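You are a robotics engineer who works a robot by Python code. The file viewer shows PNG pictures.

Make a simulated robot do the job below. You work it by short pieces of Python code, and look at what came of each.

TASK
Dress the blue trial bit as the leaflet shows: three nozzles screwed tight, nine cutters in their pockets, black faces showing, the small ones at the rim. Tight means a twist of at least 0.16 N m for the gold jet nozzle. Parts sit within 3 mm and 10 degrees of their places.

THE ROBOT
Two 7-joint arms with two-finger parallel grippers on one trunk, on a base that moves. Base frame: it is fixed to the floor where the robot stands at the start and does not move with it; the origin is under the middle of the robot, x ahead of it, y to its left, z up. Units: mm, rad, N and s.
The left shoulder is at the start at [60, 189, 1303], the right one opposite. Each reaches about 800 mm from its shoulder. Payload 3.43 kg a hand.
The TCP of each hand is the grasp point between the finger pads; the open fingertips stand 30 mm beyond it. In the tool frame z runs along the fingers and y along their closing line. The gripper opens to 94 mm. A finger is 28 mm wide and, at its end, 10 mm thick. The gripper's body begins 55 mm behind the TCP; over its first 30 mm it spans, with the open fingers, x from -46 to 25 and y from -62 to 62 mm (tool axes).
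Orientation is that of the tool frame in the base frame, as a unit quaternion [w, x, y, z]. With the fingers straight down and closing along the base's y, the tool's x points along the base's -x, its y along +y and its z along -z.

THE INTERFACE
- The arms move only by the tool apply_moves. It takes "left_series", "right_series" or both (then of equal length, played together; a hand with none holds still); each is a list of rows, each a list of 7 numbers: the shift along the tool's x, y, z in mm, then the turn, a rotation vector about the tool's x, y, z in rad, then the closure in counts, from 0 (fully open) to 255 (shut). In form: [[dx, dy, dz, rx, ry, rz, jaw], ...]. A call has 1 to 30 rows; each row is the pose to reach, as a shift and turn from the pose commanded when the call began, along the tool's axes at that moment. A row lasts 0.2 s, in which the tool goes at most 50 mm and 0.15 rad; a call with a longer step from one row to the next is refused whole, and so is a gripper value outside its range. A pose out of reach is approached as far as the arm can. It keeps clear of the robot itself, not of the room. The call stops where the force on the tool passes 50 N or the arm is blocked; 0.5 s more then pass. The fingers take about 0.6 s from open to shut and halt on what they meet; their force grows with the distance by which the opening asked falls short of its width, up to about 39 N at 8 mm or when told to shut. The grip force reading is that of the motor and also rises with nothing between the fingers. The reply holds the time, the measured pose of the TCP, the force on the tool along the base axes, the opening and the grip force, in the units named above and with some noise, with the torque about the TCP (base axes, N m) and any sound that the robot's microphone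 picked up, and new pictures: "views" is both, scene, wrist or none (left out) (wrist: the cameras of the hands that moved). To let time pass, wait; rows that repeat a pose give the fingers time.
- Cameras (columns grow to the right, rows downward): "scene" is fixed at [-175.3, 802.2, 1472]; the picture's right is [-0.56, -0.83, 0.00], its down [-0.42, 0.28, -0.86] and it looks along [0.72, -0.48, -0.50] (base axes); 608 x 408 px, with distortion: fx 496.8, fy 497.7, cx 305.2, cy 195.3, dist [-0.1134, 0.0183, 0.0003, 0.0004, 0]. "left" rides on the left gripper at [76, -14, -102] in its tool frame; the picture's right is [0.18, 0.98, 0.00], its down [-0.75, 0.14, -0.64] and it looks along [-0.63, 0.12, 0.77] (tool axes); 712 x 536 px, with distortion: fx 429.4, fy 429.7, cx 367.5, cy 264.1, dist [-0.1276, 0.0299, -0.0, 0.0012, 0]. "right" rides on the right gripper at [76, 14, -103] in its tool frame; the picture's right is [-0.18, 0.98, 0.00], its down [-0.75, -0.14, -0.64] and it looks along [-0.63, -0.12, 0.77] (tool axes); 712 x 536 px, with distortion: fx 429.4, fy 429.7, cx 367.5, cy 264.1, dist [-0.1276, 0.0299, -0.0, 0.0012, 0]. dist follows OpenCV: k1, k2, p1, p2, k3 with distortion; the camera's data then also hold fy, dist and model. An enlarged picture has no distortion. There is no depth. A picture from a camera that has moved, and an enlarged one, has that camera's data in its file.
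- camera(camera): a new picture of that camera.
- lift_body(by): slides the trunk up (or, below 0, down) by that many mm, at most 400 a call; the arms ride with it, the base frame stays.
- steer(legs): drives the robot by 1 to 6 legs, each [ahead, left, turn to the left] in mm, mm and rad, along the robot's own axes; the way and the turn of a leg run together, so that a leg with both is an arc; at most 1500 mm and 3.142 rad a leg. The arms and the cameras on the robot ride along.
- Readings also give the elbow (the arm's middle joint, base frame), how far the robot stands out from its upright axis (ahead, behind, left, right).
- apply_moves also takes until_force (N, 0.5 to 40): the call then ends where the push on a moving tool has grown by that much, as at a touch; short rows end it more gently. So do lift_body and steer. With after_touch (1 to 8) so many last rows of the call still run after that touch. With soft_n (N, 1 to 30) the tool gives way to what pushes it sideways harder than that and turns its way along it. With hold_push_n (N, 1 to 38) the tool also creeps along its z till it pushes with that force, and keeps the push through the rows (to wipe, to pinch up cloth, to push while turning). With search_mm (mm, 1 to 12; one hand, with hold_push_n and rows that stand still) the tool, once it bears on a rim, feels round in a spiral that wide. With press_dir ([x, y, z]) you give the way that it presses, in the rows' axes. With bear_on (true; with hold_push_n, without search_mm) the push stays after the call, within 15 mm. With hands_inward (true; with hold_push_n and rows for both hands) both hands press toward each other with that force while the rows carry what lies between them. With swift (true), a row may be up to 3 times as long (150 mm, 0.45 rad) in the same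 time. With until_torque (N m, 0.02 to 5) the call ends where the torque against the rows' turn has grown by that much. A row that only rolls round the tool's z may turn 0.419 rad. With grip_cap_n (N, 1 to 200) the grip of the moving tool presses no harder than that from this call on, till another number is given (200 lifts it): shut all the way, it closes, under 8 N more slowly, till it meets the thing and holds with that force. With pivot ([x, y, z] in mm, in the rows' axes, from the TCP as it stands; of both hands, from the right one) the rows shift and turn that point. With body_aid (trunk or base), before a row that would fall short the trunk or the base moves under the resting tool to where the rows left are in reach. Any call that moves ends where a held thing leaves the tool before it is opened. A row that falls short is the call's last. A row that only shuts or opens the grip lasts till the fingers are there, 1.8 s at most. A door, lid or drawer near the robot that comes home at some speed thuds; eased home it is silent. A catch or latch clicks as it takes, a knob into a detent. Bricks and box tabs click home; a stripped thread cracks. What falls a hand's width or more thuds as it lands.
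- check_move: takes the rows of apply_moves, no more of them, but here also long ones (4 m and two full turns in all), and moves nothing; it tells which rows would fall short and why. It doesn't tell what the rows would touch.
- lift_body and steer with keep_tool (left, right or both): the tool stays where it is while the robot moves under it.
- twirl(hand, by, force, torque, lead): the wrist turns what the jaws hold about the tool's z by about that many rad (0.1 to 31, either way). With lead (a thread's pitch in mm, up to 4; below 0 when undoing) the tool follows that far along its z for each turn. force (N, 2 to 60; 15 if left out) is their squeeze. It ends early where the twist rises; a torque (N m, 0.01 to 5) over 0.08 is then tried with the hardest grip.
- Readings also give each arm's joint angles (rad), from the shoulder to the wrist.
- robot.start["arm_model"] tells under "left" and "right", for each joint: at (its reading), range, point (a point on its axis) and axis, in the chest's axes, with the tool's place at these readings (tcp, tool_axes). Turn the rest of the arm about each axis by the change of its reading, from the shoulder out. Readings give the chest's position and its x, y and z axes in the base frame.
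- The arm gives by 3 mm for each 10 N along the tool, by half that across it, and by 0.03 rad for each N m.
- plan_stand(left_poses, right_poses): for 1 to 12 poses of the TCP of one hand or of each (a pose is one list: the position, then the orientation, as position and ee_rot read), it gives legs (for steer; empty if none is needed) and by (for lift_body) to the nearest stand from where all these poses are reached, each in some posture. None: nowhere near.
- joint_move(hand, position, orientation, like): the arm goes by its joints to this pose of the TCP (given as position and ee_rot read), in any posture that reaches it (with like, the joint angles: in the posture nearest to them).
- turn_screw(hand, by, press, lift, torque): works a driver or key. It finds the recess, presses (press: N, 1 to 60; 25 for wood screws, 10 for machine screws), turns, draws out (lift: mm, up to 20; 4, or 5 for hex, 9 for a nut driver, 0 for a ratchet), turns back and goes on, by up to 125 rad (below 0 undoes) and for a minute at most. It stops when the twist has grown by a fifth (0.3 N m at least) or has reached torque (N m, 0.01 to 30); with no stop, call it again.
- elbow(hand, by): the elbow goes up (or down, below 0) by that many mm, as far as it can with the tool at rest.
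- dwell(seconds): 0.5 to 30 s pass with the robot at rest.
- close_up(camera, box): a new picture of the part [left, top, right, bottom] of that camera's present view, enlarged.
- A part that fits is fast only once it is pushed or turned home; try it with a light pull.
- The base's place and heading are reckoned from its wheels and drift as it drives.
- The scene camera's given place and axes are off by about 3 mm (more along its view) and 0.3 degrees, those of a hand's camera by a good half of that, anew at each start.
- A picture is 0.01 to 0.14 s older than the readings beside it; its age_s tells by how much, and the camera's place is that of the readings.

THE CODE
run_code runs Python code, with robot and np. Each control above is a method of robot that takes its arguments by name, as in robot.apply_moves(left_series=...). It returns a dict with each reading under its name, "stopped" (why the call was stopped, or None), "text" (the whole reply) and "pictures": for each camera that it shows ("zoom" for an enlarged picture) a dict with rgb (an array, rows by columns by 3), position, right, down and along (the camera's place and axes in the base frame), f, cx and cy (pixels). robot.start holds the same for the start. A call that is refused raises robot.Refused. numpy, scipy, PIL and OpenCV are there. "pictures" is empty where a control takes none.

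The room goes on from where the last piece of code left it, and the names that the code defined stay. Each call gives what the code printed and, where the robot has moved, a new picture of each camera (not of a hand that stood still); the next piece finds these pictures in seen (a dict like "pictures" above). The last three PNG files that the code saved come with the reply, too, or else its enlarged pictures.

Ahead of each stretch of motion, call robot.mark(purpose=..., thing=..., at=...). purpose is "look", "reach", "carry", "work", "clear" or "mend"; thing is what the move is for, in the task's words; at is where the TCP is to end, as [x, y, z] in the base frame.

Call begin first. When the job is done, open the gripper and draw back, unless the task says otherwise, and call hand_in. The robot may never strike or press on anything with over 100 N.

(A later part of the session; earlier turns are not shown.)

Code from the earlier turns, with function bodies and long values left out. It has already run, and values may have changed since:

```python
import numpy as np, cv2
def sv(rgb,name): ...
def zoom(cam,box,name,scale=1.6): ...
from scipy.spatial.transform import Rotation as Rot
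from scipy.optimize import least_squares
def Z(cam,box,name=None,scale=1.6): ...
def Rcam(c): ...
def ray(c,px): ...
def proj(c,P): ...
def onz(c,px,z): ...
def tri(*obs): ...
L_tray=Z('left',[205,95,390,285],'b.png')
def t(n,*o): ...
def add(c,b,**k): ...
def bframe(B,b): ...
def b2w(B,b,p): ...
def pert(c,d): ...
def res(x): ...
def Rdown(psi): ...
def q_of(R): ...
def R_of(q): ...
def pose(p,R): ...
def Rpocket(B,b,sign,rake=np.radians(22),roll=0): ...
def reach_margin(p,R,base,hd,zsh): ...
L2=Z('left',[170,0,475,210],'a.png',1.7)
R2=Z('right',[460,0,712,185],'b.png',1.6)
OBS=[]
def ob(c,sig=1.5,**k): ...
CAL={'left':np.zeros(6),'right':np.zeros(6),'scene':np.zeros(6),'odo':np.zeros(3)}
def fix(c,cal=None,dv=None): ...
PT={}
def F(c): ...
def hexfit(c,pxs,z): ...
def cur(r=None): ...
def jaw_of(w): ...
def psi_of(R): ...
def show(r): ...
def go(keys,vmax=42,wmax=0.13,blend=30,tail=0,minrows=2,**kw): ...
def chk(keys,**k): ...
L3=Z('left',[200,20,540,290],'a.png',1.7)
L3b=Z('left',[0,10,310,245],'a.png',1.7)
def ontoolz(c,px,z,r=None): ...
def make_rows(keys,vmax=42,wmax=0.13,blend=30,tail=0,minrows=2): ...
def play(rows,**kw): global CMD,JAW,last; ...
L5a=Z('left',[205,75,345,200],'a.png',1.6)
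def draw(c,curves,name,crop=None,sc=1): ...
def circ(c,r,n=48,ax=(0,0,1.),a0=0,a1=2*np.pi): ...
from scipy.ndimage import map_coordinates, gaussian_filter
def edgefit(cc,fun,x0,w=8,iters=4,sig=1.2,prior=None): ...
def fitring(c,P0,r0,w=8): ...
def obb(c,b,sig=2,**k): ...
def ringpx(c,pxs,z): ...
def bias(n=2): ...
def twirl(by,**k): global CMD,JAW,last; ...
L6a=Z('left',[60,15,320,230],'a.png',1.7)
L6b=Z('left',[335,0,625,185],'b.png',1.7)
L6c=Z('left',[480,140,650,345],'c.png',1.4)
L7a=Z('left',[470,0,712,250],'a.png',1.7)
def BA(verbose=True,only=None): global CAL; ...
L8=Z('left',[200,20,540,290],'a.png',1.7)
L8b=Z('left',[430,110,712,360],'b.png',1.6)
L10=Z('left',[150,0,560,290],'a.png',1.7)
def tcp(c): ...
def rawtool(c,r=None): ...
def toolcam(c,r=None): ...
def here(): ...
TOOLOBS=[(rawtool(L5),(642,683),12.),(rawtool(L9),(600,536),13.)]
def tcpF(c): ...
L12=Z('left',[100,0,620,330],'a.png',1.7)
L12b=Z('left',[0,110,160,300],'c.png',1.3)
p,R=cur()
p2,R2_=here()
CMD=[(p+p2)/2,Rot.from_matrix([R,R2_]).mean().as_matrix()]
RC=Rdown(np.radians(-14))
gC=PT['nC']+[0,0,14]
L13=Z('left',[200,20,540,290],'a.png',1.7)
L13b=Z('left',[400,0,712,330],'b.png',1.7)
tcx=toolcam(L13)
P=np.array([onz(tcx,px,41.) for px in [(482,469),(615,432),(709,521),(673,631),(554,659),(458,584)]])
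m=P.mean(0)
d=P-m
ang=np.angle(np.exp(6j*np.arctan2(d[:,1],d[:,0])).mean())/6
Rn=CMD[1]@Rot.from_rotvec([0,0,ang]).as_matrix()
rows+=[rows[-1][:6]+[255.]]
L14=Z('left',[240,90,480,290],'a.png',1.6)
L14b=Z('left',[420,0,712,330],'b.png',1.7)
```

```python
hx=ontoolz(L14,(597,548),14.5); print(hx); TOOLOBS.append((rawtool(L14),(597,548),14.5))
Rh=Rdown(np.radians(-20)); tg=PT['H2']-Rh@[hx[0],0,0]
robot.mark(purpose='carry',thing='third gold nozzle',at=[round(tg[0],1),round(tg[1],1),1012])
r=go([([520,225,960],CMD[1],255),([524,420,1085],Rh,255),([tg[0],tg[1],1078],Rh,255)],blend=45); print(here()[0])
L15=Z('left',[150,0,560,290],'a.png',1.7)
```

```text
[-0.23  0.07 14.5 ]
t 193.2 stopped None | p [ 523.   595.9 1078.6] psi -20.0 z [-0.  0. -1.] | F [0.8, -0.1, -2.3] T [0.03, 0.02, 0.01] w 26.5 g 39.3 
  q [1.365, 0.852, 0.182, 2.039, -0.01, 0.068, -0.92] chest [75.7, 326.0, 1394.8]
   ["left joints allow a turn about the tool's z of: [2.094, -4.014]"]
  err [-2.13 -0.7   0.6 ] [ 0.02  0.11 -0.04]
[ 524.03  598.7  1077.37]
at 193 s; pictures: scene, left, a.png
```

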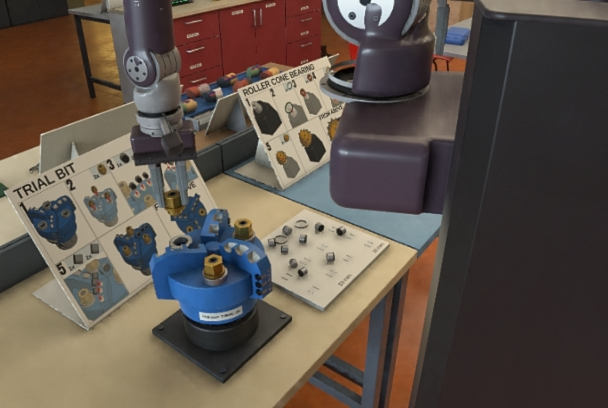

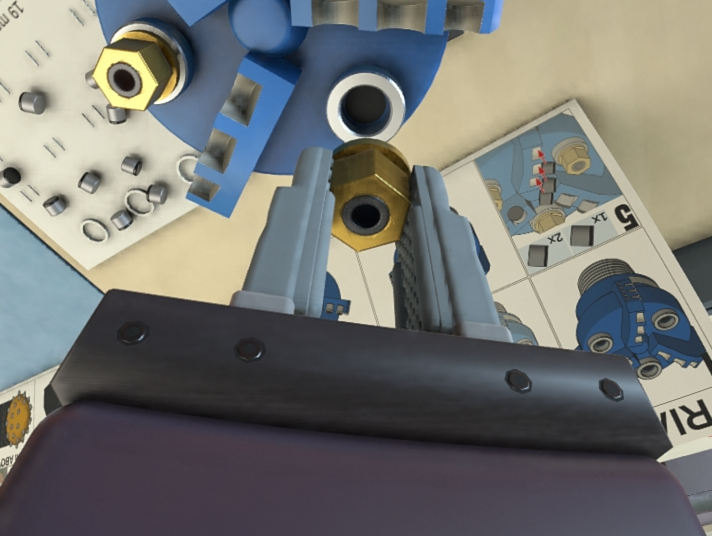

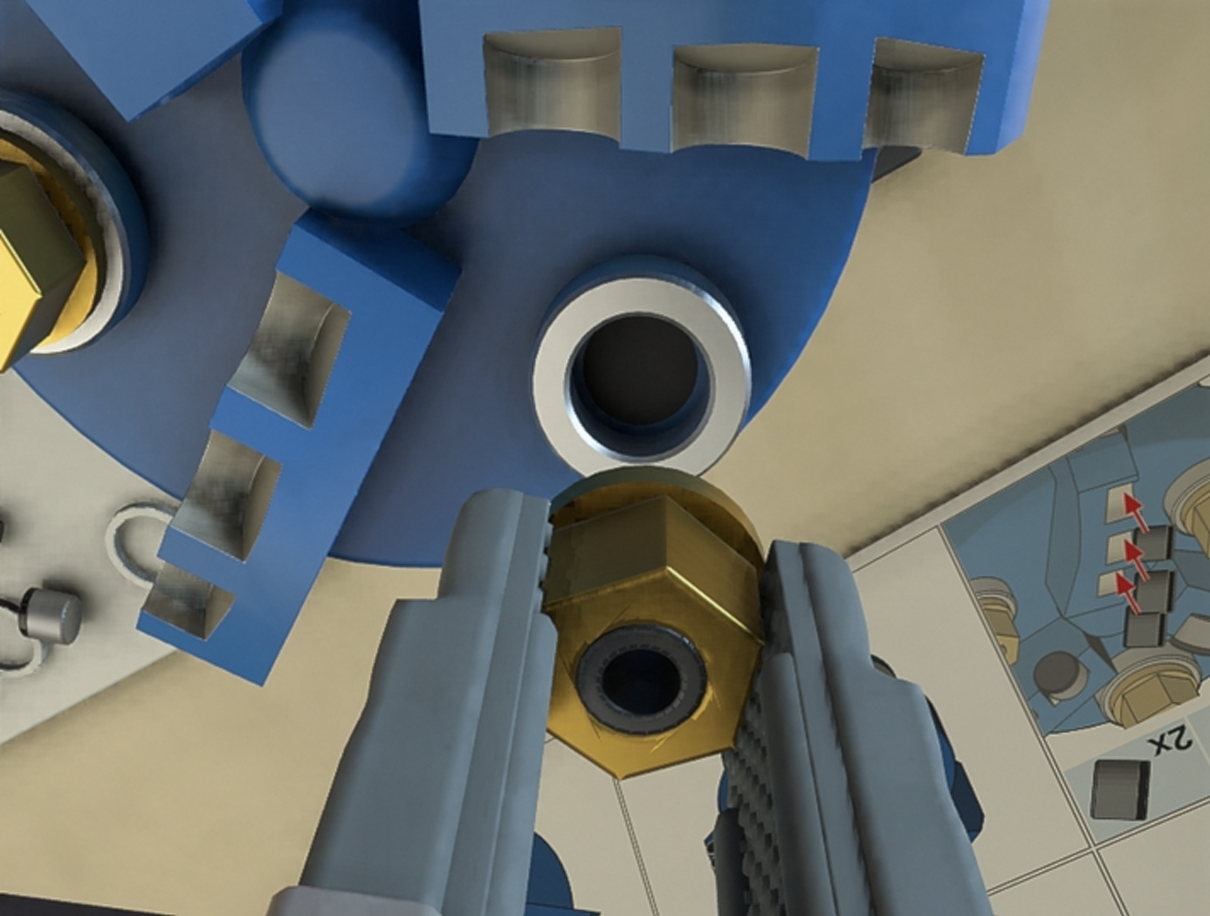

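```python
obb(L15,2,1.5,F0=(429,133),P1fi=(487,137),P1bi=(484,33),P1bo=(620,27),P1fo=(620,149),P2fi=(671,153),P2bi=(673,46),P2bo=(819,47),P2fo=(807,160),P3fi=(861,161),P3bi=(876,37),P3bo=(984,53),P3fo=(966,154),FO=(996,154))
obb(L15,1,1.5,F0=(295,223),B0=(444,311),P1fi=(275,268),P1bi=(351,312),P1bo=(310,429),P1fo=(227,385),P2fi=(209,428),P2bi=(282,464),P2bo=(245,562),P2fo=(169,526),P3fi=(158,556),P3bi=(234,597),P3bo=(205,640),P3fo=(142,610),FO=(136,628),BO=(262,686))
obb(L15,0,1.5,B0=(129,121))
ob(L15,2,H2=ringpx(L15,[(564,385),(717,388),(641,310),(639,467)],967)); ringpx(L15,[(535,385),(747,390),(642,278)],967)
import inspect
src=inspect.getsource(BA) if False else None
DVS=np.array([.6,.6,.6,.0015,.0015,.0015])
def BA(verbose=True,only=None):
    global CAL
    cnt={}
    for o in OBS: cnt[o[1]]=cnt.get(o[1],0)+1
    nm=sorted(n for n in cnt if cnt[n]>1); ix={n:i for i,n in enumerate(nm)}
    views=[]
    for o in OBS:
        if not any(o[0] is v for v in views): views.append(o[0])
    keys=[(v['cam'],tuple(np.round(v['position'],0))) for v in views]; uk=sorted(set(keys))
    grp=[[o for o in OBS if o[0] is v and o[1] in ix] for v in views]
    gi=[np.array([ix[o[1]] for o in g],int) for g in grp]; gp=[np.array([o[2] for o in g]) for g in grp]; gs=[np.array([o[3] for o in g]) for g in grp]
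    for n in nm:
        if n not in PT: PT[n]=tri(*[(fix(o[0]),o[2]) for o in OBS if o[1]==n])[0]
    lite=[{k:v for k,v in c.items() if k!='rgb'} for c in views]; n0=21+6*len(uk)
    def un(x): return {'left':x[:6],'right':x[6:12],'scene':x[12:18],'odo':x[18:21]}, x[21:n0].reshape(-1,6), x[n0:].reshape(-1,3)
    def f(x):
        cal,dv,P=un(x); out=[]
        for v,k,i,p,s in zip(lite,keys,gi,gp,gs):
            if len(i): out.append(((proj(fix(v,cal,dv[uk.index(k)]),P[i])-p)/s[:,None]).ravel())
        h=np.array([1.2,1.2,2,.002,.002,.002])
        out+=[cal['left']/h,cal['right']/h,cal['scene']/[2.5,2.5,4,.004,.004,.004],cal['odo']/[6,6,.015],(dv/DVS).ravel()]
        out+=[[onz(pert(c,cal['left']),px,z)[1]/0.2] for c,px,z in TOOLOBS]
        out+=[EXTRA(cal)]
        return np.concatenate(out)
    rowp=np.concatenate([np.repeat(i,2) for i in gi]); rowv=np.concatenate([[uk.index(k)]*(2*len(i)) for k,i in zip(keys,gi)]).astype(int); m=len(rowp)
    def jac(x):
        f0=f(x); J=np.zeros((len(f0),len(x))); e=1e-5
        for k in range(21):
            y=x.copy(); y[k]+=e; J[:,k]=(f(y)-f0)/e
        for k in range(6):
            y=x.copy(); y[21+k:n0:6]+=e; d=(f(y)-f0)/e; J[np.arange(m),21+6*rowv+k]=d[:m]
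            for u in range(len(uk)): J[m+21+6*u+k,21+6*u+k]=d[m+21+6*u+k]
        for k in range(3):
            y=x.copy(); y[n0+k::3]+=e; d=(f(y)-f0)/e; J[np.arange(m),n0+3*rowp+k]=d[:m]
        return J
    x0=np.concatenate([CAL['left'],CAL['right'],CAL['scene'],CAL['odo'],np.zeros(6*len(uk))]+[PT[n] for n in nm])
    s=least_squares(f,x0,jac=jac,x_scale='jac',loss='soft_l1',f_scale=2,max_nfev=20); cal,dv,P=un(s.x); CAL={k:v.copy() for k,v in cal.items()}
    C=np.linalg.inv(s.jac.T@s.jac); sd=np.sqrt(np.diag(C))
    for n,p in zip(nm,P): PT[n]=p.copy()
    for v,k in zip(views,keys): v['dv']=dv[uk.index(k)].copy()
    if verbose:
        print('cost',s.cost,'n',len(s.fun))
        for k,v in CAL.items(): print(k,v[:-3] if k!='odo' else v[:2],np.degrees(v[-3:] if k!='odo' else v[2]))
        print('left sd',sd[:3],np.degrees(sd[3:6]))
        for n,p,e in zip(nm,P,sd[n0:].reshape(-1,3)):
            if only is None or n.startswith(only): print(n,p,e)
        print('max dv',np.abs(dv[:,:3]).max(),np.degrees(np.abs(dv[:,3:]).max()))
    for v,g in zip(views,grp):
        for o in g:
            e=proj(fix(v,None,v['dv']),PT[o[1]])-o[2]
            if np.abs(e).max()>2.5*o[3]: print('resid',v['cam'],np.round(v['position']),o[1],e)
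EXTRA=lambda cal:[]
BA(only=('H','N','F'))
p,R=tcpF(L15); off=p-CMD[0]; print('refined',p,'offset to command',off)
hx=ontoolz(L14,(597,548),14.5); print(hx)
tg=PT['H2']-Rh@[hx[0],0,0]; tg[2]=PT['H2'][2]+55.5; print(tg)
```

```text
ring [524.04 597.77  14.24] [-0.18 -0.18  0.19  0.17]
ring [523.77 597.93  19.45] [0. 0. 0.]
cost 79.73902339408156 n 770
left [ 0.96  0.51 -1.89] [ 0.06 -0.19 -0.17]
right [0.61 0.05 2.63] [ 0.09 -0.08  0.06]
scene [-2.03 -0.16 -5.75] [-0.4   0.02  0.16]
odo [0.71 1.7 ] 0.05543874087898882
left sd [0.22 0.75 0.96] [0.06 0.07 0.07]
FL [634.43 454.26 790.06] [0.73 0.49 1.5 ]
FR [722.08 200.9  790.38] [0.89 0.66 1.54]
H0 [413.96 583.08 967.61] [0.44 0.42 1.25]
H1 [480.88 494.19 967.03] [0.45 0.37 1.25]
H2 [524.99 596.63 966.57] [0.6  0.43 1.4 ]
N1 [480.77 494.5  991.73] [0.47 0.38 1.27]
NL [399.91 373.63 790.02] [0.47 0.49 1.37]
NR [488.11 118.95 789.45] [0.72 0.7  1.62]
max dv 1.4613839666670825 0.13686262489243145
refined [ 524.62  597.62 1077.82] offset to command [-0.51  1.02 -0.18]
[-0.    0.08 14.5 ]
[ 524.99  596.63 1022.07]
at 193 s; pictures: none, as the robot has not moved
```

```python
r=go([(tg-off,Rh,255)],vmax=22)
p,R=here(); print('at',p,np.round(R[:,2]*1000,1),'residual',tg-p)
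L16=Z('left',[240,90,480,290],'a.png',1.6)
def drawT(c,curves,name,**k):
    c2=toolcam(c); im=np.ascontiguousarray(c['rgb'].copy())
    for i,cv in enumerate(curves):
        for q in proj(c2,np.array(cv).reshape(-1,3)): cv2.circle(im,(int(round(q[0]*8)),int(round(q[1]*8))),12,[(255,0,0),(0,255,0),(0,255,255)][i%3],-1,cv2.LINE_AA,3)
    sv(im,name)
drawT(L16,[circ([0,0,55.5],19.3,72),circ([0,0,55.5],13.9,72)],'a.png')
S16=Z('scene',[150,205,220,265],'b.png',1.6)
L16b=Z('left',[100,0,620,330],'c.png',1.7)
```

```text
t 194.6 stopped None | p [ 524.1  595.7 1020.9] psi -20.0 z [-0. -0. -1.] | F [-0.1, 0.5, -1.2] T [0.02, -0.03, 0.0] w 26.5 g 38.7 
  q [1.363, 1.012, 0.225, 1.918, -0.016, -0.014, -0.913] chest [75.8, 326.0, 1394.8]
   ["left joints allow a turn about the tool's z of: [4.887, -6.283]"]
  err [-1.39  0.1  -1.35] [-0.11  0.02 -0.04]
at [ 524.44  596.61 1021.68] [   -0.4    -1.1 -1000. ] residual [0.54 0.02 0.39]
at 195 s; pictures: scene, left, a.png, b.png, c.png
```

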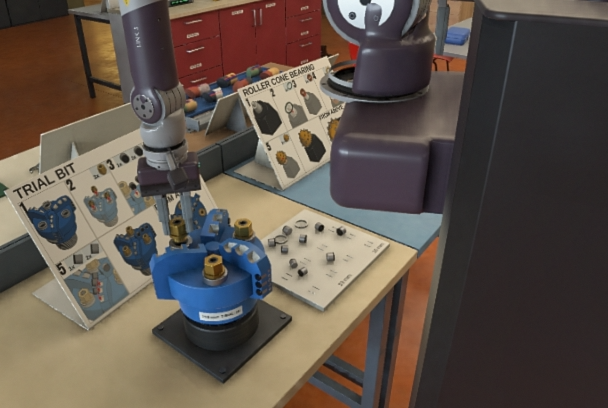

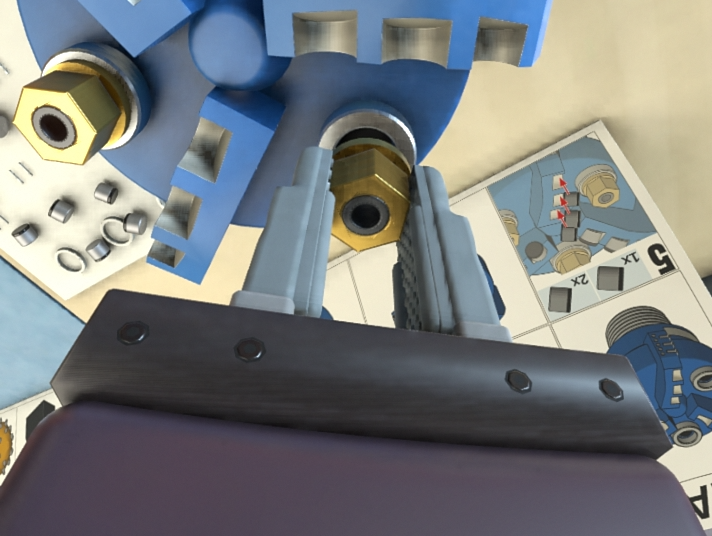

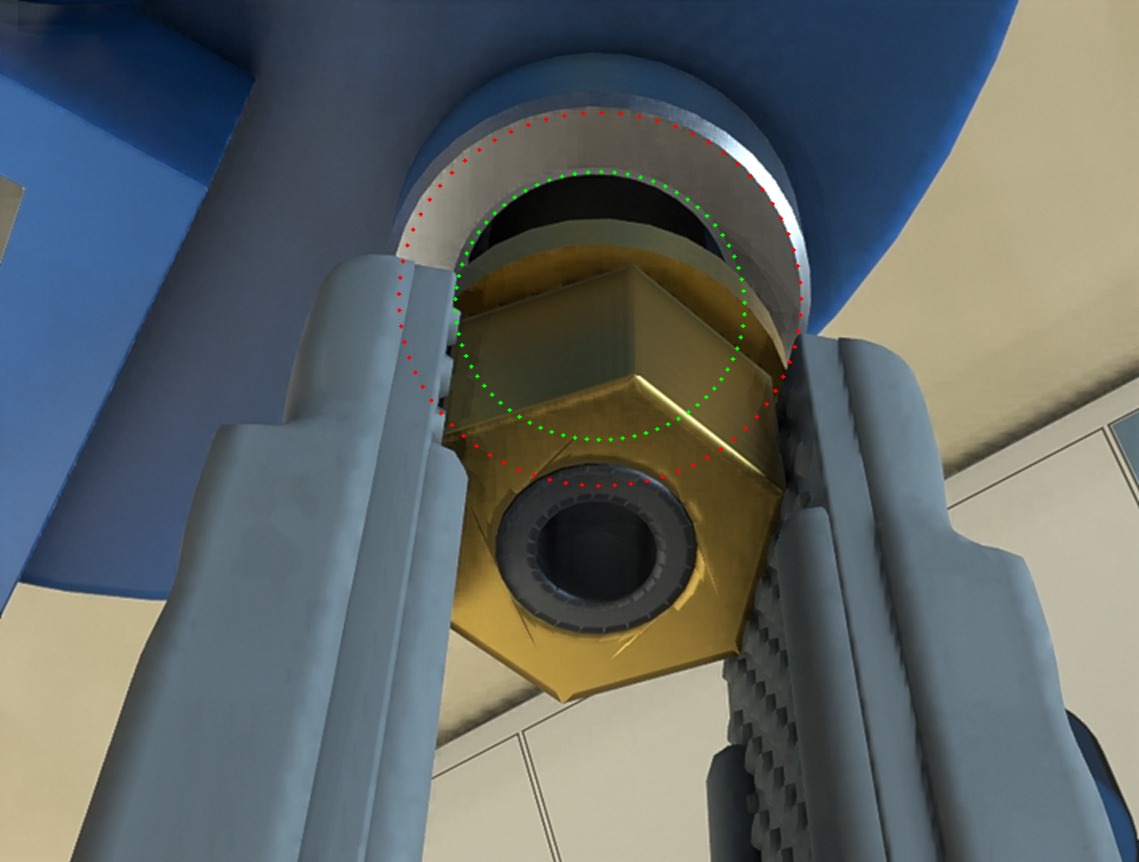

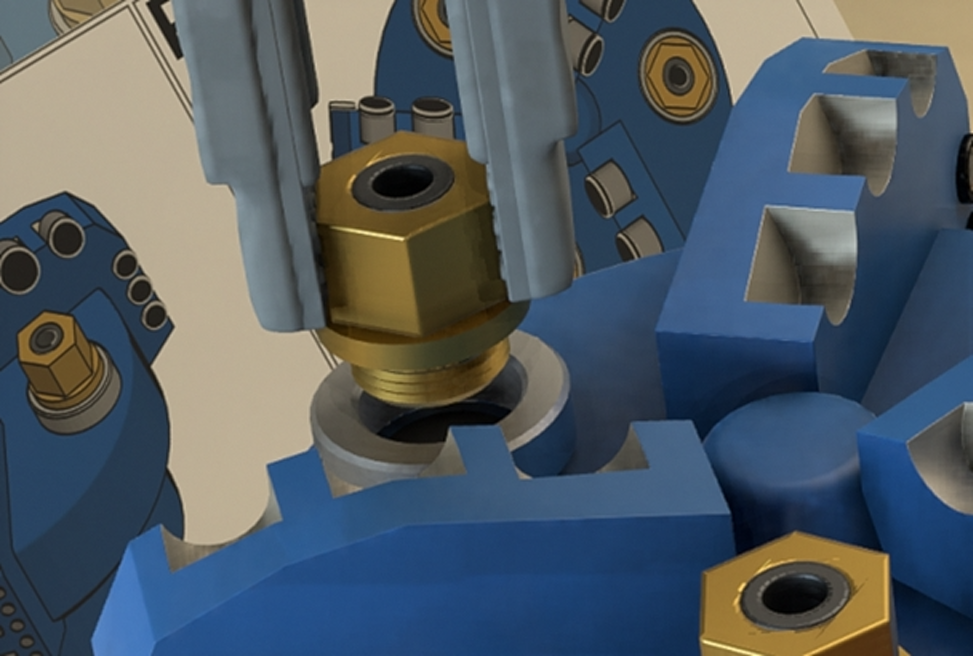

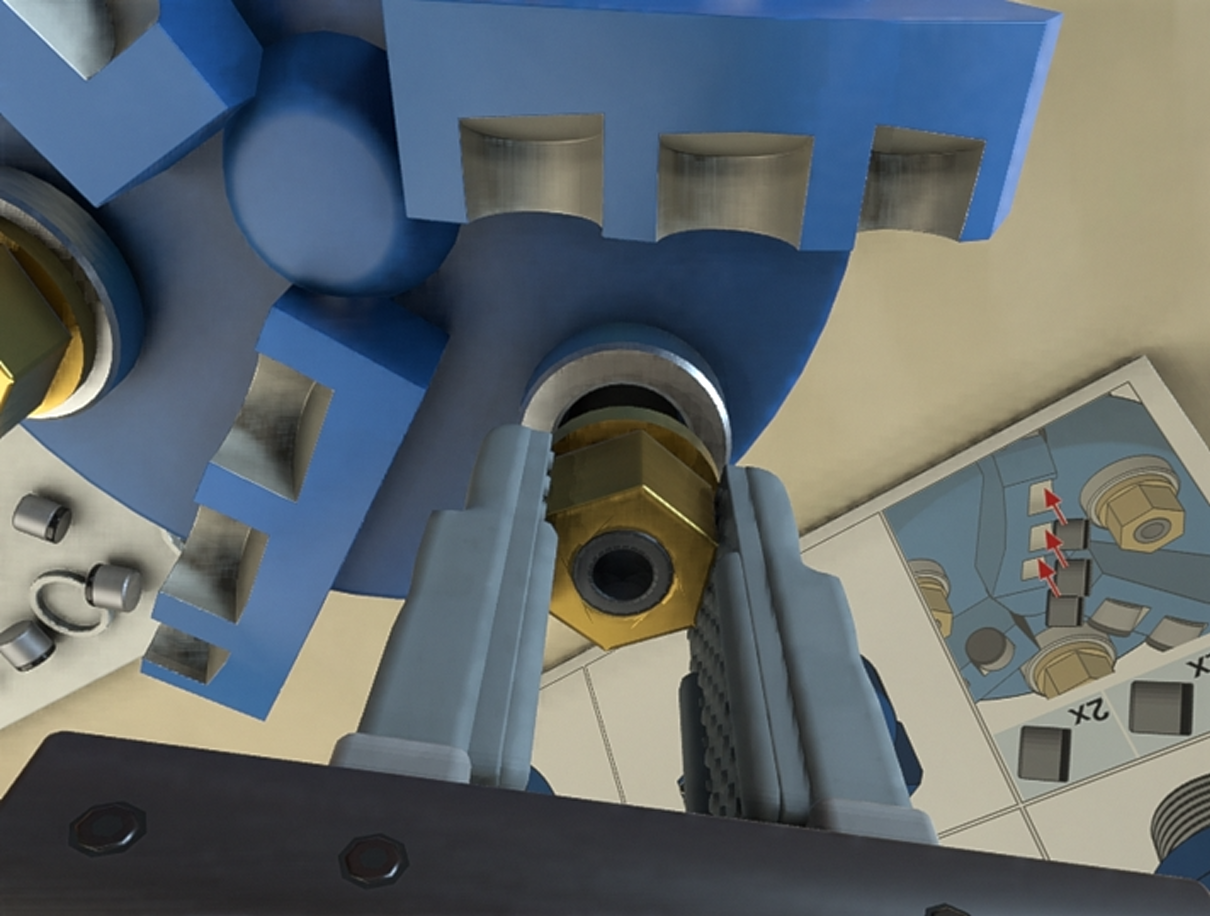

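```python
obb(L16b,2,1.5,F0=(407,217),P1fi=(467,222),P1bi=(459,118),P1bo=(604,114),P1fo=(603,236),P2fi=(656,241),P2bi=(658,134),P2bo=(813,136),P2fo=(800,250),P3fi=(853,250),P3bi=(876,125),P3bo=(985,140),P3fo=(958,241),FO=(990,240))
obb(L16b,1,1.5,F0=(274,305),B0=(425,389),P1fi=(256,349),P1bi=(334,391),P1bo=(295,501),P1fo=(209,461),P2fi=(193,501),P2bi=(269,535),P2bo=(237,624),P2fo=(160,591),P3fi=(151,618),P3bi=(229,654),P3bo=(207,684),P3fo=(144,656),FO=(139,672),BO=(264,720))
obb(L16b,0,1.5,B0=(99,208),P1bi=(89,79))
r=go([(CMD[0]+[-0.1,0,-14],Rh,255)],vmax=2.5,blend=1,until_force=6)
p,R=here(); print(p)
if p[2]<1013:
    robot.mark(purpose='work',thing='third gold nozzle',at=[525,596.6,1005])
    r=twirl(28,force=15,torque=0.3,lead=2.0); print(here())
S17=Z('scene',[150,205,220,265],'b.png',1.6)
L17=Z('left',[100,0,620,330],'a.png',1.7)
```

```text
t 196.6 stopped stopped in row 8 (left hand): the force on the tool changed by as much as was asked; the commanded pose now lies on the row's line, as far along as the tool got | p [ 523.2  594.5 1012.8] psi -20.0 z [-0. -0. -1.] | F [-1.8, -0.4, 0.4] T [0.03, 0.01, -0.04] w 26.5 g 38.8 
  q [1.363, 1.04, 0.232, 1.894, 0.019, -0.023, -0.949] chest [75.1, 324.5, 1394.9]
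   ["left joints allow a turn about the tool's z of: [4.887, -6.283]", "stopped in row 8 (left hand): the force on the tool changed by as much as was asked; the commanded pose now lies on the row's line, as far along as the tool got"]
  err [-2.19 -1.1   4.55] [-0.09  0.13 -0.04]
  cmd reset to measured
[ 523.45  597.06 1012.3 ]
t 262.5 stopped the twist at the wrist rose to the torque asked for | p [ 523.   596.4 1006.4] psi -143.6 z [ 0.01  0.01 -1.  ] | F [0.2, 0.3, -0.4] T [0.02, 0.02, 0.03] w 41.8 g 0.1 
  q [1.365, 0.871, 0.576, 1.677, -1.485, 0.002, -1.604] chest [74.9, 327.3, 1394.9]
   ['fingers rolled: 18.5', 'strokes: 8', 'stopped: the twist at the wrist rose to the torque asked for']
(array([ 523.62,  597.69, 1006.48]), array([[ 0.81,  0.59,  0.01],
       [ 0.59, -0.81,  0.01],
       [ 0.01, -0.  , -1.  ]]))
at 263 s; pictures: scene, left, b.png, a.png
```

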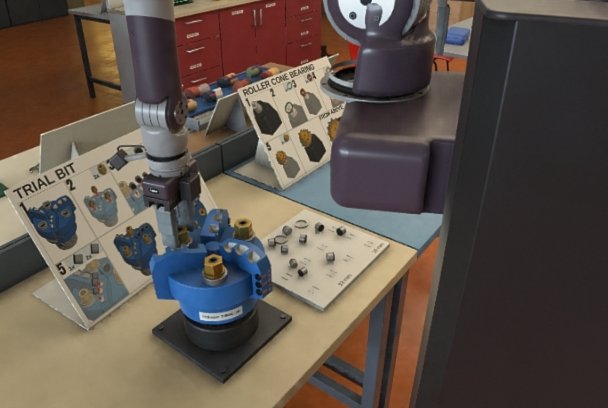

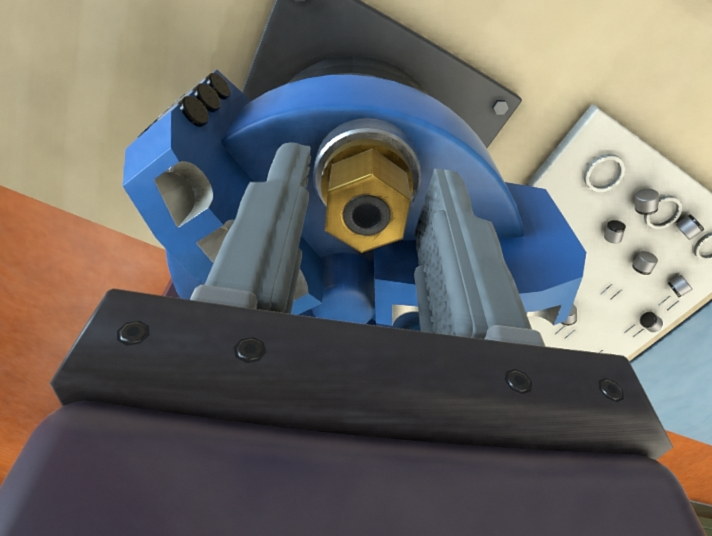

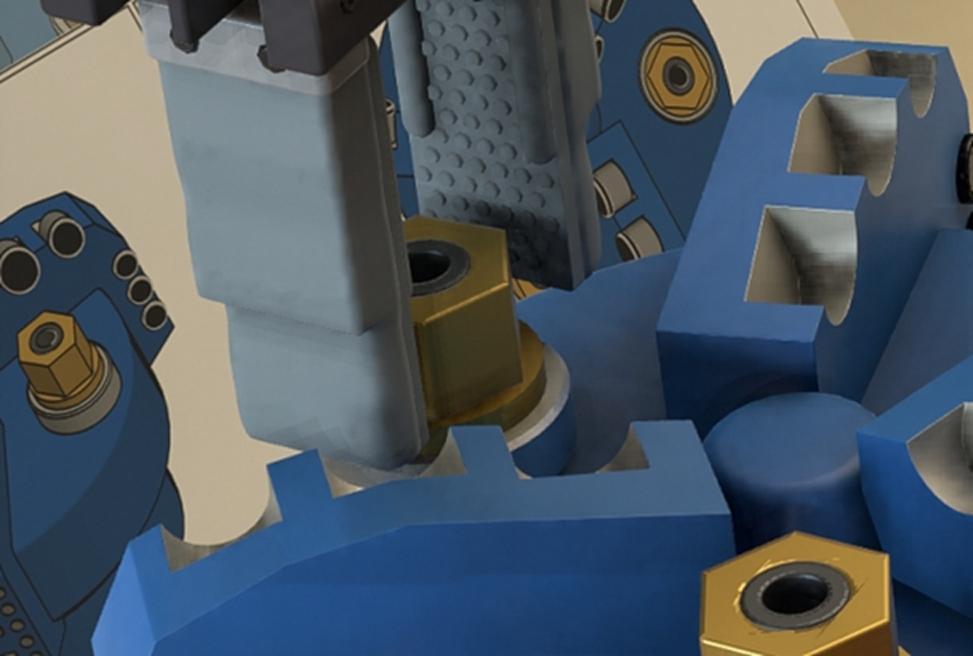

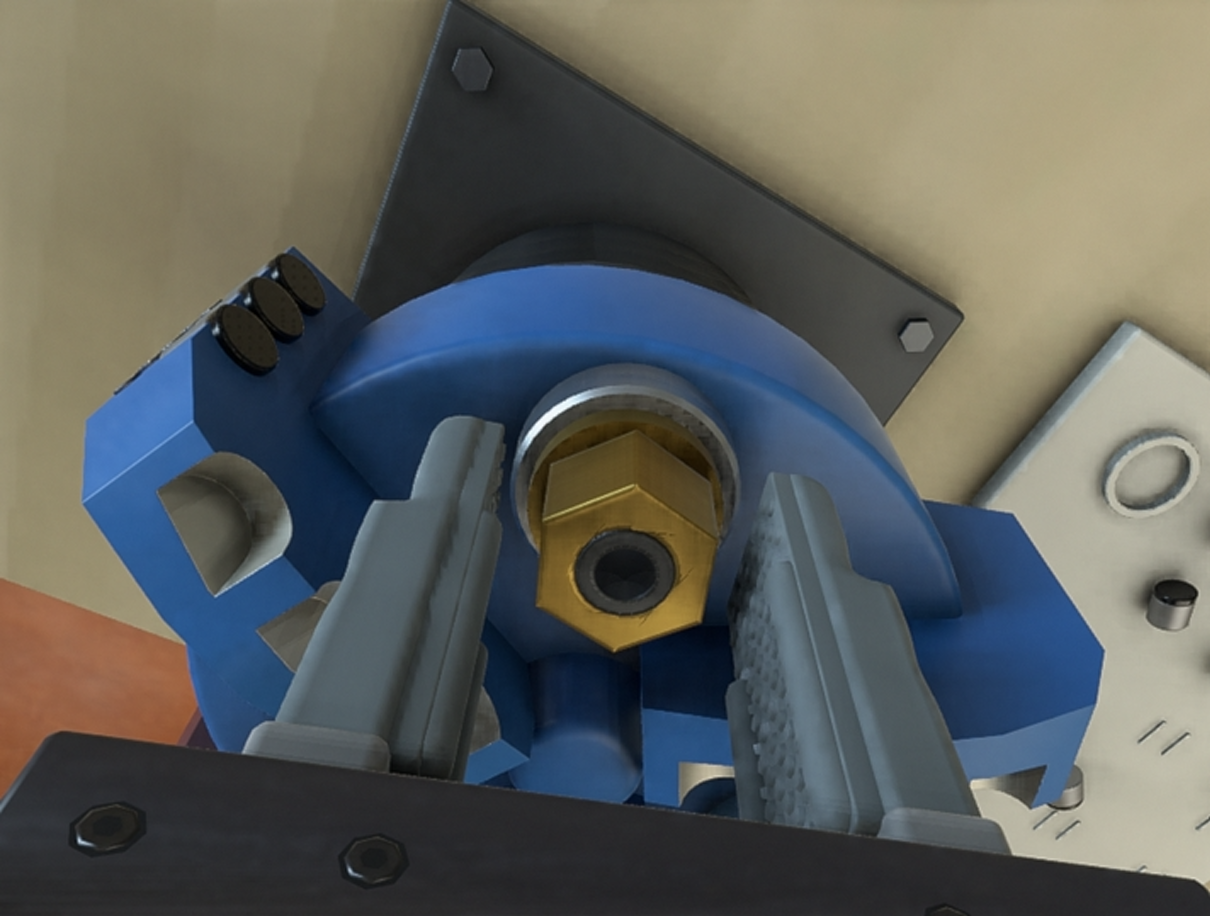

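```python
obb(L17,2,1.5,FO=(192,421),BO=(82,501),BG=(87,419),P3fo=(214,452),P3bo=(156,491),P3bi=(215,596),P3fi=(283,555),P2fo=(314,593),P2bo=(257,630),F0=(529,758))
obb(L17,1,1.5,B0=(643,708),BO=(1095,707),P1bi=(678,763),P3bo=(1048,766))
ob(L17,2,bolt=(916,336),FL=(1126,328),r3=(1153,475)); ob(L17,3,c4=(1172,605))
L17b=Z('left',[530,90,712,360],'b.png',1.5)
BA(only=('H','N'))
BF={}
for b in range(3):
    fr=np.array([PT[f'b{b}{n}'] for n in ('F0','P1fi','P1fo','P2fi','P2fo','P3fi','P3fo','FO')])
    m=fr[:,:2].mean(0); u,s_,vt=np.linalg.svd(fr[:,:2]-m); r_=vt[0]*np.sign(vt[0]@(fr[-1,:2]-fr[0,:2])); BF[b]=(m,r_)
A_=np.array([[BF[b][1][1],-BF[b][1][0]] for b in range(3)]); b_=np.array([A_[b]@BF[b][0] for b in range(3)])
sol=np.linalg.solve(np.c_[A_,np.ones(3)],b_); print('centre, face offset',sol,[np.degrees(np.arctan2(BF[b][1][1],BF[b][1][0])) for b in range(3)])
th=np.angle(np.mean([np.exp(1j*(np.arctan2(BF[b][1][1],BF[b][1][0])-b*2*np.pi/3)) for b in range(3)]))
B=np.array([sol[0],sol[1],th]); print(B[:2],np.degrees(th))
def w2b(b,P):
    r,s=bframe(B,b); d=np.array(P)-[B[0],B[1],0]; return np.stack([d@r,d@s,d[...,2]],-1)
for n in ('F0','B0','P1fi','P1fo','P1bi','P1bo','P2fi','P2fo','P2bi','P2bo','P3fi','P3fo','P3bi','P3bo','FO','BO'):
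    print(n.ljust(5),*[w2b(b,PT[f'b{b}{n}']) if f'b{b}{n}' in PT else '-' for b in range(3)])
print([w2b(b,PT[f'H{b}']) for b in range(3)])
```

```text
cost 105.9973988936957 n 890
left [ 0.96  0.4  -1.72] [ 0.06 -0.17 -0.19]
right [0.66 0.06 2.83] [ 0.09 -0.07  0.04]
scene [-1.93  0.32 -5.65] [-0.38  0.01  0.16]
odo [0.71 1.52] 0.07352270904301637
left sd [0.21 0.72 0.92] [0.06 0.06 0.07]
H0 [413.77 583.07 967.39] [0.4  0.38 1.2 ]
H1 [480.7  494.26 966.85] [0.42 0.34 1.2 ]
H2 [524.78 596.66 966.37] [0.55 0.38 1.36]
N1 [480.62 494.56 991.52] [0.44 0.36 1.22]
NL [399.83 373.62 789.83] [0.45 0.47 1.3 ]
NR [488.2  119.   789.31] [0.7  0.69 1.54]
max dv 1.616345580056652 0.1374143650975394
resid left [ 576.  653. 1110.] FL [11.05  1.03]
centre, face offset [473.15 557.97  -0.12] [np.float64(-161.02391693007976), np.float64(-41.07322426843068), np.float64(79.05270265757977)]
[473.15 557.97] -161.0148128487997
F0    [ 15.22  -0.14 981.07] [ 14.89  -0.11 981.13] [ 15.05  -0.23 981.06]
B0    [ 15.19 -25.78 981.1 ] [ 14.95 -25.68 981.04] -
P1fi  [ 26.44  -0.11 984.1 ] [ 22.15  -0.1  982.95] [ 24.21  -0.45 983.58]
P1fo  [ 46.08  -0.13 988.86] [ 41.69  -0.02 988.18] [ 43.85   0.2  986.36]
P1bi  [ 26.3  -12.99 984.04] [ 21.97 -12.99 983.24] [ 24.3  -13.33 983.75]
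P1bo  [ 45.81 -14.85 989.08] [ 41.52 -14.71 988.28] [ 43.79 -15.03 988.4 ]
P2fi  [ 53.23  -0.13 990.88] [ 49.21  -0.1  989.78] [ 51.36   0.14 988.37]
P2fo  [ 72.98   0.09 991.53] [ 68.77  -0.06 992.43] [ 71.06  -0.35 992.64]
P2bi  [ 53.28 -13.17 990.95] [ 49.02 -12.9  989.93] [ 51.02 -13.16 989.56]
P2bo  [ 72.79 -13.57 991.9 ] [ 68.54 -13.85 992.57] [ 70.8  -13.86 992.3 ]
P3fi  [ 80.54  -0.14 990.8 ] [ 76.26  -0.05 991.58] [ 78.59  -0.24 991.54]
P3fo  [ 97.01  -0.1  984.28] [ 92.67  -0.03 985.96] [ 95.04  -0.34 985.21]
P3bi  [ 80.75 -15.12 990.89] [ 76.47 -14.67 991.97] [ 78.7  -15.17 991.47]
P3bo  [ 97.3  -12.8  984.17] [ 93.04 -12.51 985.96] [ 95.3  -12.99 985.11]
FO    [ 99.98  -0.18 983.24] [ 99.46   0.01 983.55] [100.05  -0.24 983.69]
BO    [ 99.84 -25.82 982.95] [ 99.46 -25.6  983.47] [100.06 -25.65 983.38]
[array([ 47.98,  43.05, 967.39]), array([ 47.51,  43.12, 966.85]), array([ 47.84,  43.29, 966.37])]
at 263 s; pictures: b.png
```

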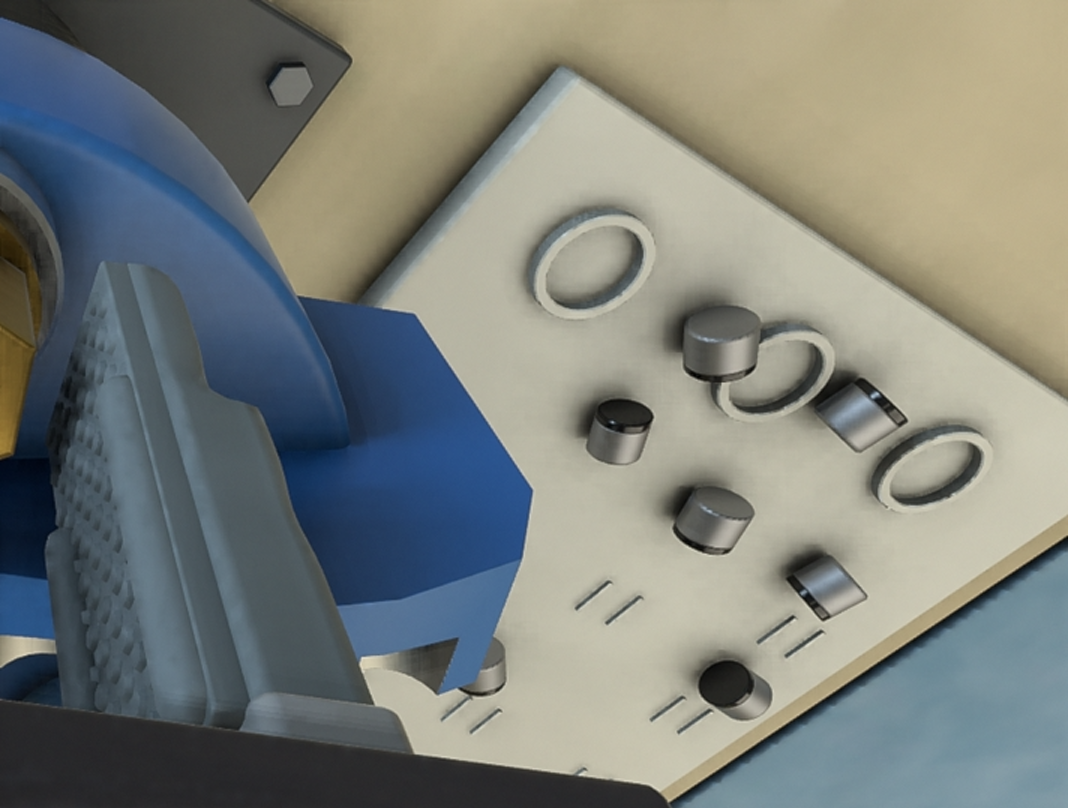

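```python
AL=np.radians(20)
PK={}
for b in range(3):
    for k in (1,2,3):
        bi,bo=w2b(b,PT[f'b{b}P{k}bi']),w2b(b,PT[f'b{b}P{k}bo']); fi,fo=w2b(b,PT[f'b{b}P{k}fi']),w2b(b,PT[f'b{b}P{k}fo'])
        PK[b,k]=dict(r=(bi[0]+bo[0]+fi[0]+fo[0])/4,mid=(bi+bo)/2,R=9.8 if k<3 else 8.25)
def backc(b,k,zb):
    m=PK[b,k]['mid']; return np.array([PK[b,k]['r'],m[1]-(zb-m[2])*np.tan(AL),zb])
def arcs(b,k,zb,al=AL,ph=np.radians(np.linspace(8,172,28))):
    c=backc(b,k,zb); a=np.array([0,np.cos(al),np.sin(al)]); u=np.array([0,-np.sin(al),np.cos(al)]); Rp=PK[b,k]['R']
    Pb=c+Rp*(np.outer(np.cos(ph),[1,0,0])-np.outer(np.sin(ph),u)); Pf=Pb+np.outer((-0.1-Pb[:,1])/a[1],a)
    return b2w(B,b,Pb),b2w(B,b,Pf)
def onplane(c,px,P0,n):
    o,d=ray(c,px); return o+d*((P0-o)@n)/(d@n)
def solve_z(c,b,k,front,back):
    r,s=bframe(B,b); a=s*np.cos(AL)+np.array([0,0,np.sin(AL)]); u=-s*np.sin(AL)+np.array([0,0,np.cos(AL)]); out=[]
    m=b2w(B,b,PK[b,k]['mid'])
    for pxs,P0,n in ((front,b2w(B,b,[0,-0.1,0]),s),(back,m,a)):
        o=[]
        for px in pxs:
            P=onplane(F(c),px,P0,n); dr=w2b(b,P)[0]-PK[b,k]['r']; Rp=PK[b,k]['R']
            if abs(dr)<Rp*.85: o.append(round(float((m-P)@u-np.sqrt(Rp*Rp-dr*dr)),2))
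        out.append(o)
    print(b,k,'axis below the top edge of the back wall: front',out[0],'back',out[1],'mid',PK[b,k]['mid'])
solve_z(L7a,1,1,[(243,590),(250,520),(248,660)],[(320,560),(330,620),(360,670)])
solve_z(L12b,1,1,[(690,552),(630,572),(715,559)],[(690,600),(660,625)])
solve_z(L12b,1,2,[(465,615),(410,628),(370,652)],[])
solve_z(L12b,1,3,[(270,629),(230,638)],[])
solve_z(L5a,1,3,[(440,499),(520,528),(570,572)],[(420,579),(480,597),(525,640)])
solve_z(L6a,0,1,[],[(820,345),(760,386),(715,450)])
solve_z(L6a,0,2,[],[(520,556),(475,603),(450,655)])
solve_z(L10,0,3,[(290,301),(318,335)],[(240,320),(270,340),(287,375)])
solve_z(L10,0,2,[(385,433),(415,467)],[(345,450),(370,474),(387,510)])
solve_z(L17,2,3,[(240,457),(270,481),(288,510)],[(210,479),(240,503),(252,535)])
solve_z(L6b,1,1,[(200,330),(270,377),(320,417)],[(260,211),(330,253),(390,283)])
solve_z(L6b,1,2,[(510,545),(570,590),(610,625)],[(580,442),(640,476),(700,503)])
solve_z(L16b,2,1,[(535,211)],[(535,139)])
solve_z(L16b,2,2,[(725,229)],[(735,157)])
solve_z(L16b,2,3,[(910,231)],[(925,154)])
```

```text
1 1 axis below the top edge of the back wall: front [4.95, 5.75] back [5.15, 5.39] mid [ 31.74 -13.85 985.76]
1 1 axis below the top edge of the back wall: front [5.47, 4.64, 5.07] back [5.02, 4.44] mid [ 31.74 -13.85 985.76]
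1 2 axis below the top edge of the back wall: front [3.78, 3.42, 2.37] back [] mid [ 58.78 -13.38 991.25]
1 3 axis below the top edge of the back wall: front [4.73, 5.25] back [] mid [ 84.76 -13.59 988.96]
1 3 axis below the top edge of the back wall: front [4.92, 4.81, 4.63] back [4.58, 4.68, 4.61] mid [ 84.76 -13.59 988.96]
0 1 axis below the top edge of the back wall: front [] back [4.95, 5.05] mid [ 36.06 -13.92 986.56]
0 2 axis below the top edge of the back wall: front [] back [3.5, 4.1] mid [ 63.04 -13.37 991.43]
0 3 axis below the top edge of the back wall: front [5.16, 5.12] back [5.06, 5.19, 4.8] mid [ 89.03 -13.96 987.53]
0 2 axis below the top edge of the back wall: front [3.17, 3.49] back [3.25, 2.61, 2.94] mid [ 63.04 -13.37 991.43]
2 3 axis below the top edge of the back wall: front [4.67, 4.45, 4.59] back [4.84, 4.8, 4.91] mid [ 87.   -14.08 988.29]
1 1 axis below the top edge of the back wall: front [4.14, 3.56, 4.2] back [6.06, 4.84, 5.72] mid [ 31.74 -13.85 985.76]
1 2 axis below the top edge of the back wall: front [3.72, 2.53, 2.12] back [4.28, 3.96] mid [ 58.78 -13.38 991.25]
2 1 axis below the top edge of the back wall: front [5.82] back [4.26] mid [ 34.05 -14.18 986.07]
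2 2 axis below the top edge of the back wall: front [3.47] back [4.22] mid [ 60.91 -13.51 990.93]
2 3 axis below the top edge of the back wall: front [5.13] back [5.6] mid [ 87.   -14.08 988.29]
at 263 s; pictures: none, as the robot has not moved
```

```python
for (b,k),d in PK.items():
    dep={1:5.0,2:3.6,3:4.85}[k]; d['zb']=d['mid'][2]-dep*np.cos(AL); d['C']=backc(b,k,d['zb'])
def sil(cpos,cen,ax,Rr,Ln,n=44,ch=0.35):
    """silhouette points and tangents of a cylinder seen from cpos"""
    ax=ax/np.linalg.norm(ax); v=cpos-cen; h=v@ax; vp=v-h*ax; D=np.linalg.norm(vp); e1=vp/D; e2=np.cross(ax,e1); p0=np.arccos(Rr/D)
    P=[];T=[]
    for sg in (1,-1):
        q=cen+Rr*(np.cos(p0)*e1+sg*np.sin(p0)*e2); tt=np.linspace(-.38,.38,10)*Ln
        P.append(q+np.outer(tt,ax)); T.append(np.tile(ax,(10,1)))
        a=np.linspace(p0+.25,2*np.pi-p0-.25,14) if sg*h>Ln/2 else np.linspace(-p0+.25,p0-.25,14)
        P.append(cen+sg*ax*(Ln/2-ch*.3)+(Rr-ch*.3)*(np.outer(np.cos(a),e1)+np.outer(np.sin(a),e2))); T.append(np.outer(-np.sin(a),e1)+np.outer(np.cos(a),e2))
    return np.vstack(P),np.vstack(T)
def snap(cc,im,P,T,ww):
    p=proj(cc,P); t_=proj(cc,P+0.01*T)-p; t_/=np.linalg.norm(t_,axis=1)[:,None]+1e-12; n=np.c_[-t_[:,1],t_[:,0]]
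    s=np.arange(-ww,ww+.01,.25); q=p[:,None,:]+s[None,:,None]*n[:,None,:]
    pr=np.stack([map_coordinates(im[...,k],[q[...,1],q[...,0]],order=1,mode='nearest') for k in range(3)],-1)
    g=np.linalg.norm(np.gradient(pr,axis=1),axis=2)*4; i=(g*np.exp(-(s/ww)**2*0.5)).argmax(1); gm=g[np.arange(len(i)),i]
    H,W=im.shape[:2]; ins=(p[:,0]>2)&(p[:,0]<W-3)&(p[:,1]>2)&(p[:,1]<H-3)
    return p+s[i][:,None]*n,n,np.clip(gm/8,0,1)*((i>0)&(i<len(s)-1))*ins
def blur(c):
    if 'blur' not in c: c['blur']=gaussian_filter(c['rgb'].astype(np.float32),(1.2,1.2,0))
    return c['blur']
def mvfit(cams,fun,x0,wmm=(2,1.4,1,.7,.5),prior=None,rng=None):
    x=np.array(x0,float)
    for w in wmm:
        S=[]
        for cc,im in cams:
            P,T=fun(x,cc); sc=cc['f']/((P.mean(0)-cc['position'])@cc['along']); S.append(snap(cc,im,P,T,max(w*sc,2.5))+(sc,))
        def f(x):
            e=[((proj(cc,fun(x,cc)[0])-tg)*n).sum(1)*wt/max(1.,sc*.15) for (cc,im),(tg,n,wt,sc) in zip(cams,S)]
            return np.concatenate(e+([prior(x)] if prior else []))
        so=least_squares(f,x,loss='cauchy',f_scale=1.); x=so.x
    return x,float(np.median(np.abs(so.fun)))
def lite(c): 
    d=F({k:v for k,v in c.items() if k not in('rgb','blur')}); return d,blur(c)
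yaw0=dict(c1=247,c2=112,c3=-23,c4=56,c5=244,c6=229,c7=10,c8=190,c9=109)
vw=dict(c1=[L2,L13,L14b,L8,R2],c2=[L2,L13b,L10,L_tray],c3=[L2,L13b,L14b,L10,L_tray],c4=[L2,L3,L13b,L6c,L17b],c5=[L2,L6c,L8b,L13b,L17b],c6=[L2,L3b,L6c,L17b,R2],c7=[L2,L3b,L6c,L17b,R2],c8=[L2,L3b,L6c,L17b,R2],c9=[L2,L13,L14b,L17b,R2])
ob(L17b,2,r1=(933,470),r2=(773,374),r3=(595,266)); ob(L17b,3,c5=(722,343),c6=(714,521),c7=(862,414),c8=(826,587),c9=(735,690))
ob(L14b,4,c1=(627,430),c3=(1117,549),c4=(918,808),c9=(121,809))
OBS[:]=[o for o in OBS if not (o[0] is L17 and o[1]=='FL')]
BA(verbose=False)
CU={}
def cfun(x,cc): return sil(cc['position'],x[:3],np.array([np.cos(x[3]),np.sin(x[3]),0]),x[4],x[5])
for n in yaw0:
    cams=[lite(c) for c in vw[n]]
    x,e=mvfit(cams,cfun,[*PT[n],np.radians(yaw0[n]),8.8,16]); CU[n]=x
    print(n,x[:3],'yaw %.1f R %.2f L %.2f bottom %.2f'%(np.degrees(x[3]),x[4],x[5],x[2]-x[4]),round(e,2))
draw(L2,[cfun(CU[n],F(L2))[0] for n in CU],'a.png')
draw(L13b,[cfun(CU[n],F(L13b))[0] for n in CU],'b.png')
```

```text
c1 [513.36 273.88 799.85] yaw 245.8 R 9.45 L 15.52 bottom 790.40 0.5
c2 [506.69 351.6  799.32] yaw 99.7 R 7.91 L 15.19 bottom 791.41 0.43
c3 [541.28 352.59 799.16] yaw -16.7 R 7.90 L 15.55 bottom 791.26 0.26
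c4 [595.51 341.3  798.92] yaw 52.9 R 7.91 L 15.73 bottom 791.01 0.5
c5 [631.22 353.5  800.2 ] yaw 246.2 R 9.40 L 15.50 bottom 790.79 0.52
c6 [603.97 285.1  800.2 ] yaw 223.7 R 9.45 L 15.61 bottom 790.75 0.44
c7 [653.73 297.01 800.36] yaw 9.2 R 9.45 L 15.63 bottom 790.91 0.5
c8 [622.   225.73 800.22] yaw 186.3 R 9.33 L 15.85 bottom 790.89 0.53
c9 [578.7  192.95 800.91] yaw 102.8 R 9.36 L 15.56 bottom 791.55 0.26
at 263 s; pictures: a.png, b.png
```

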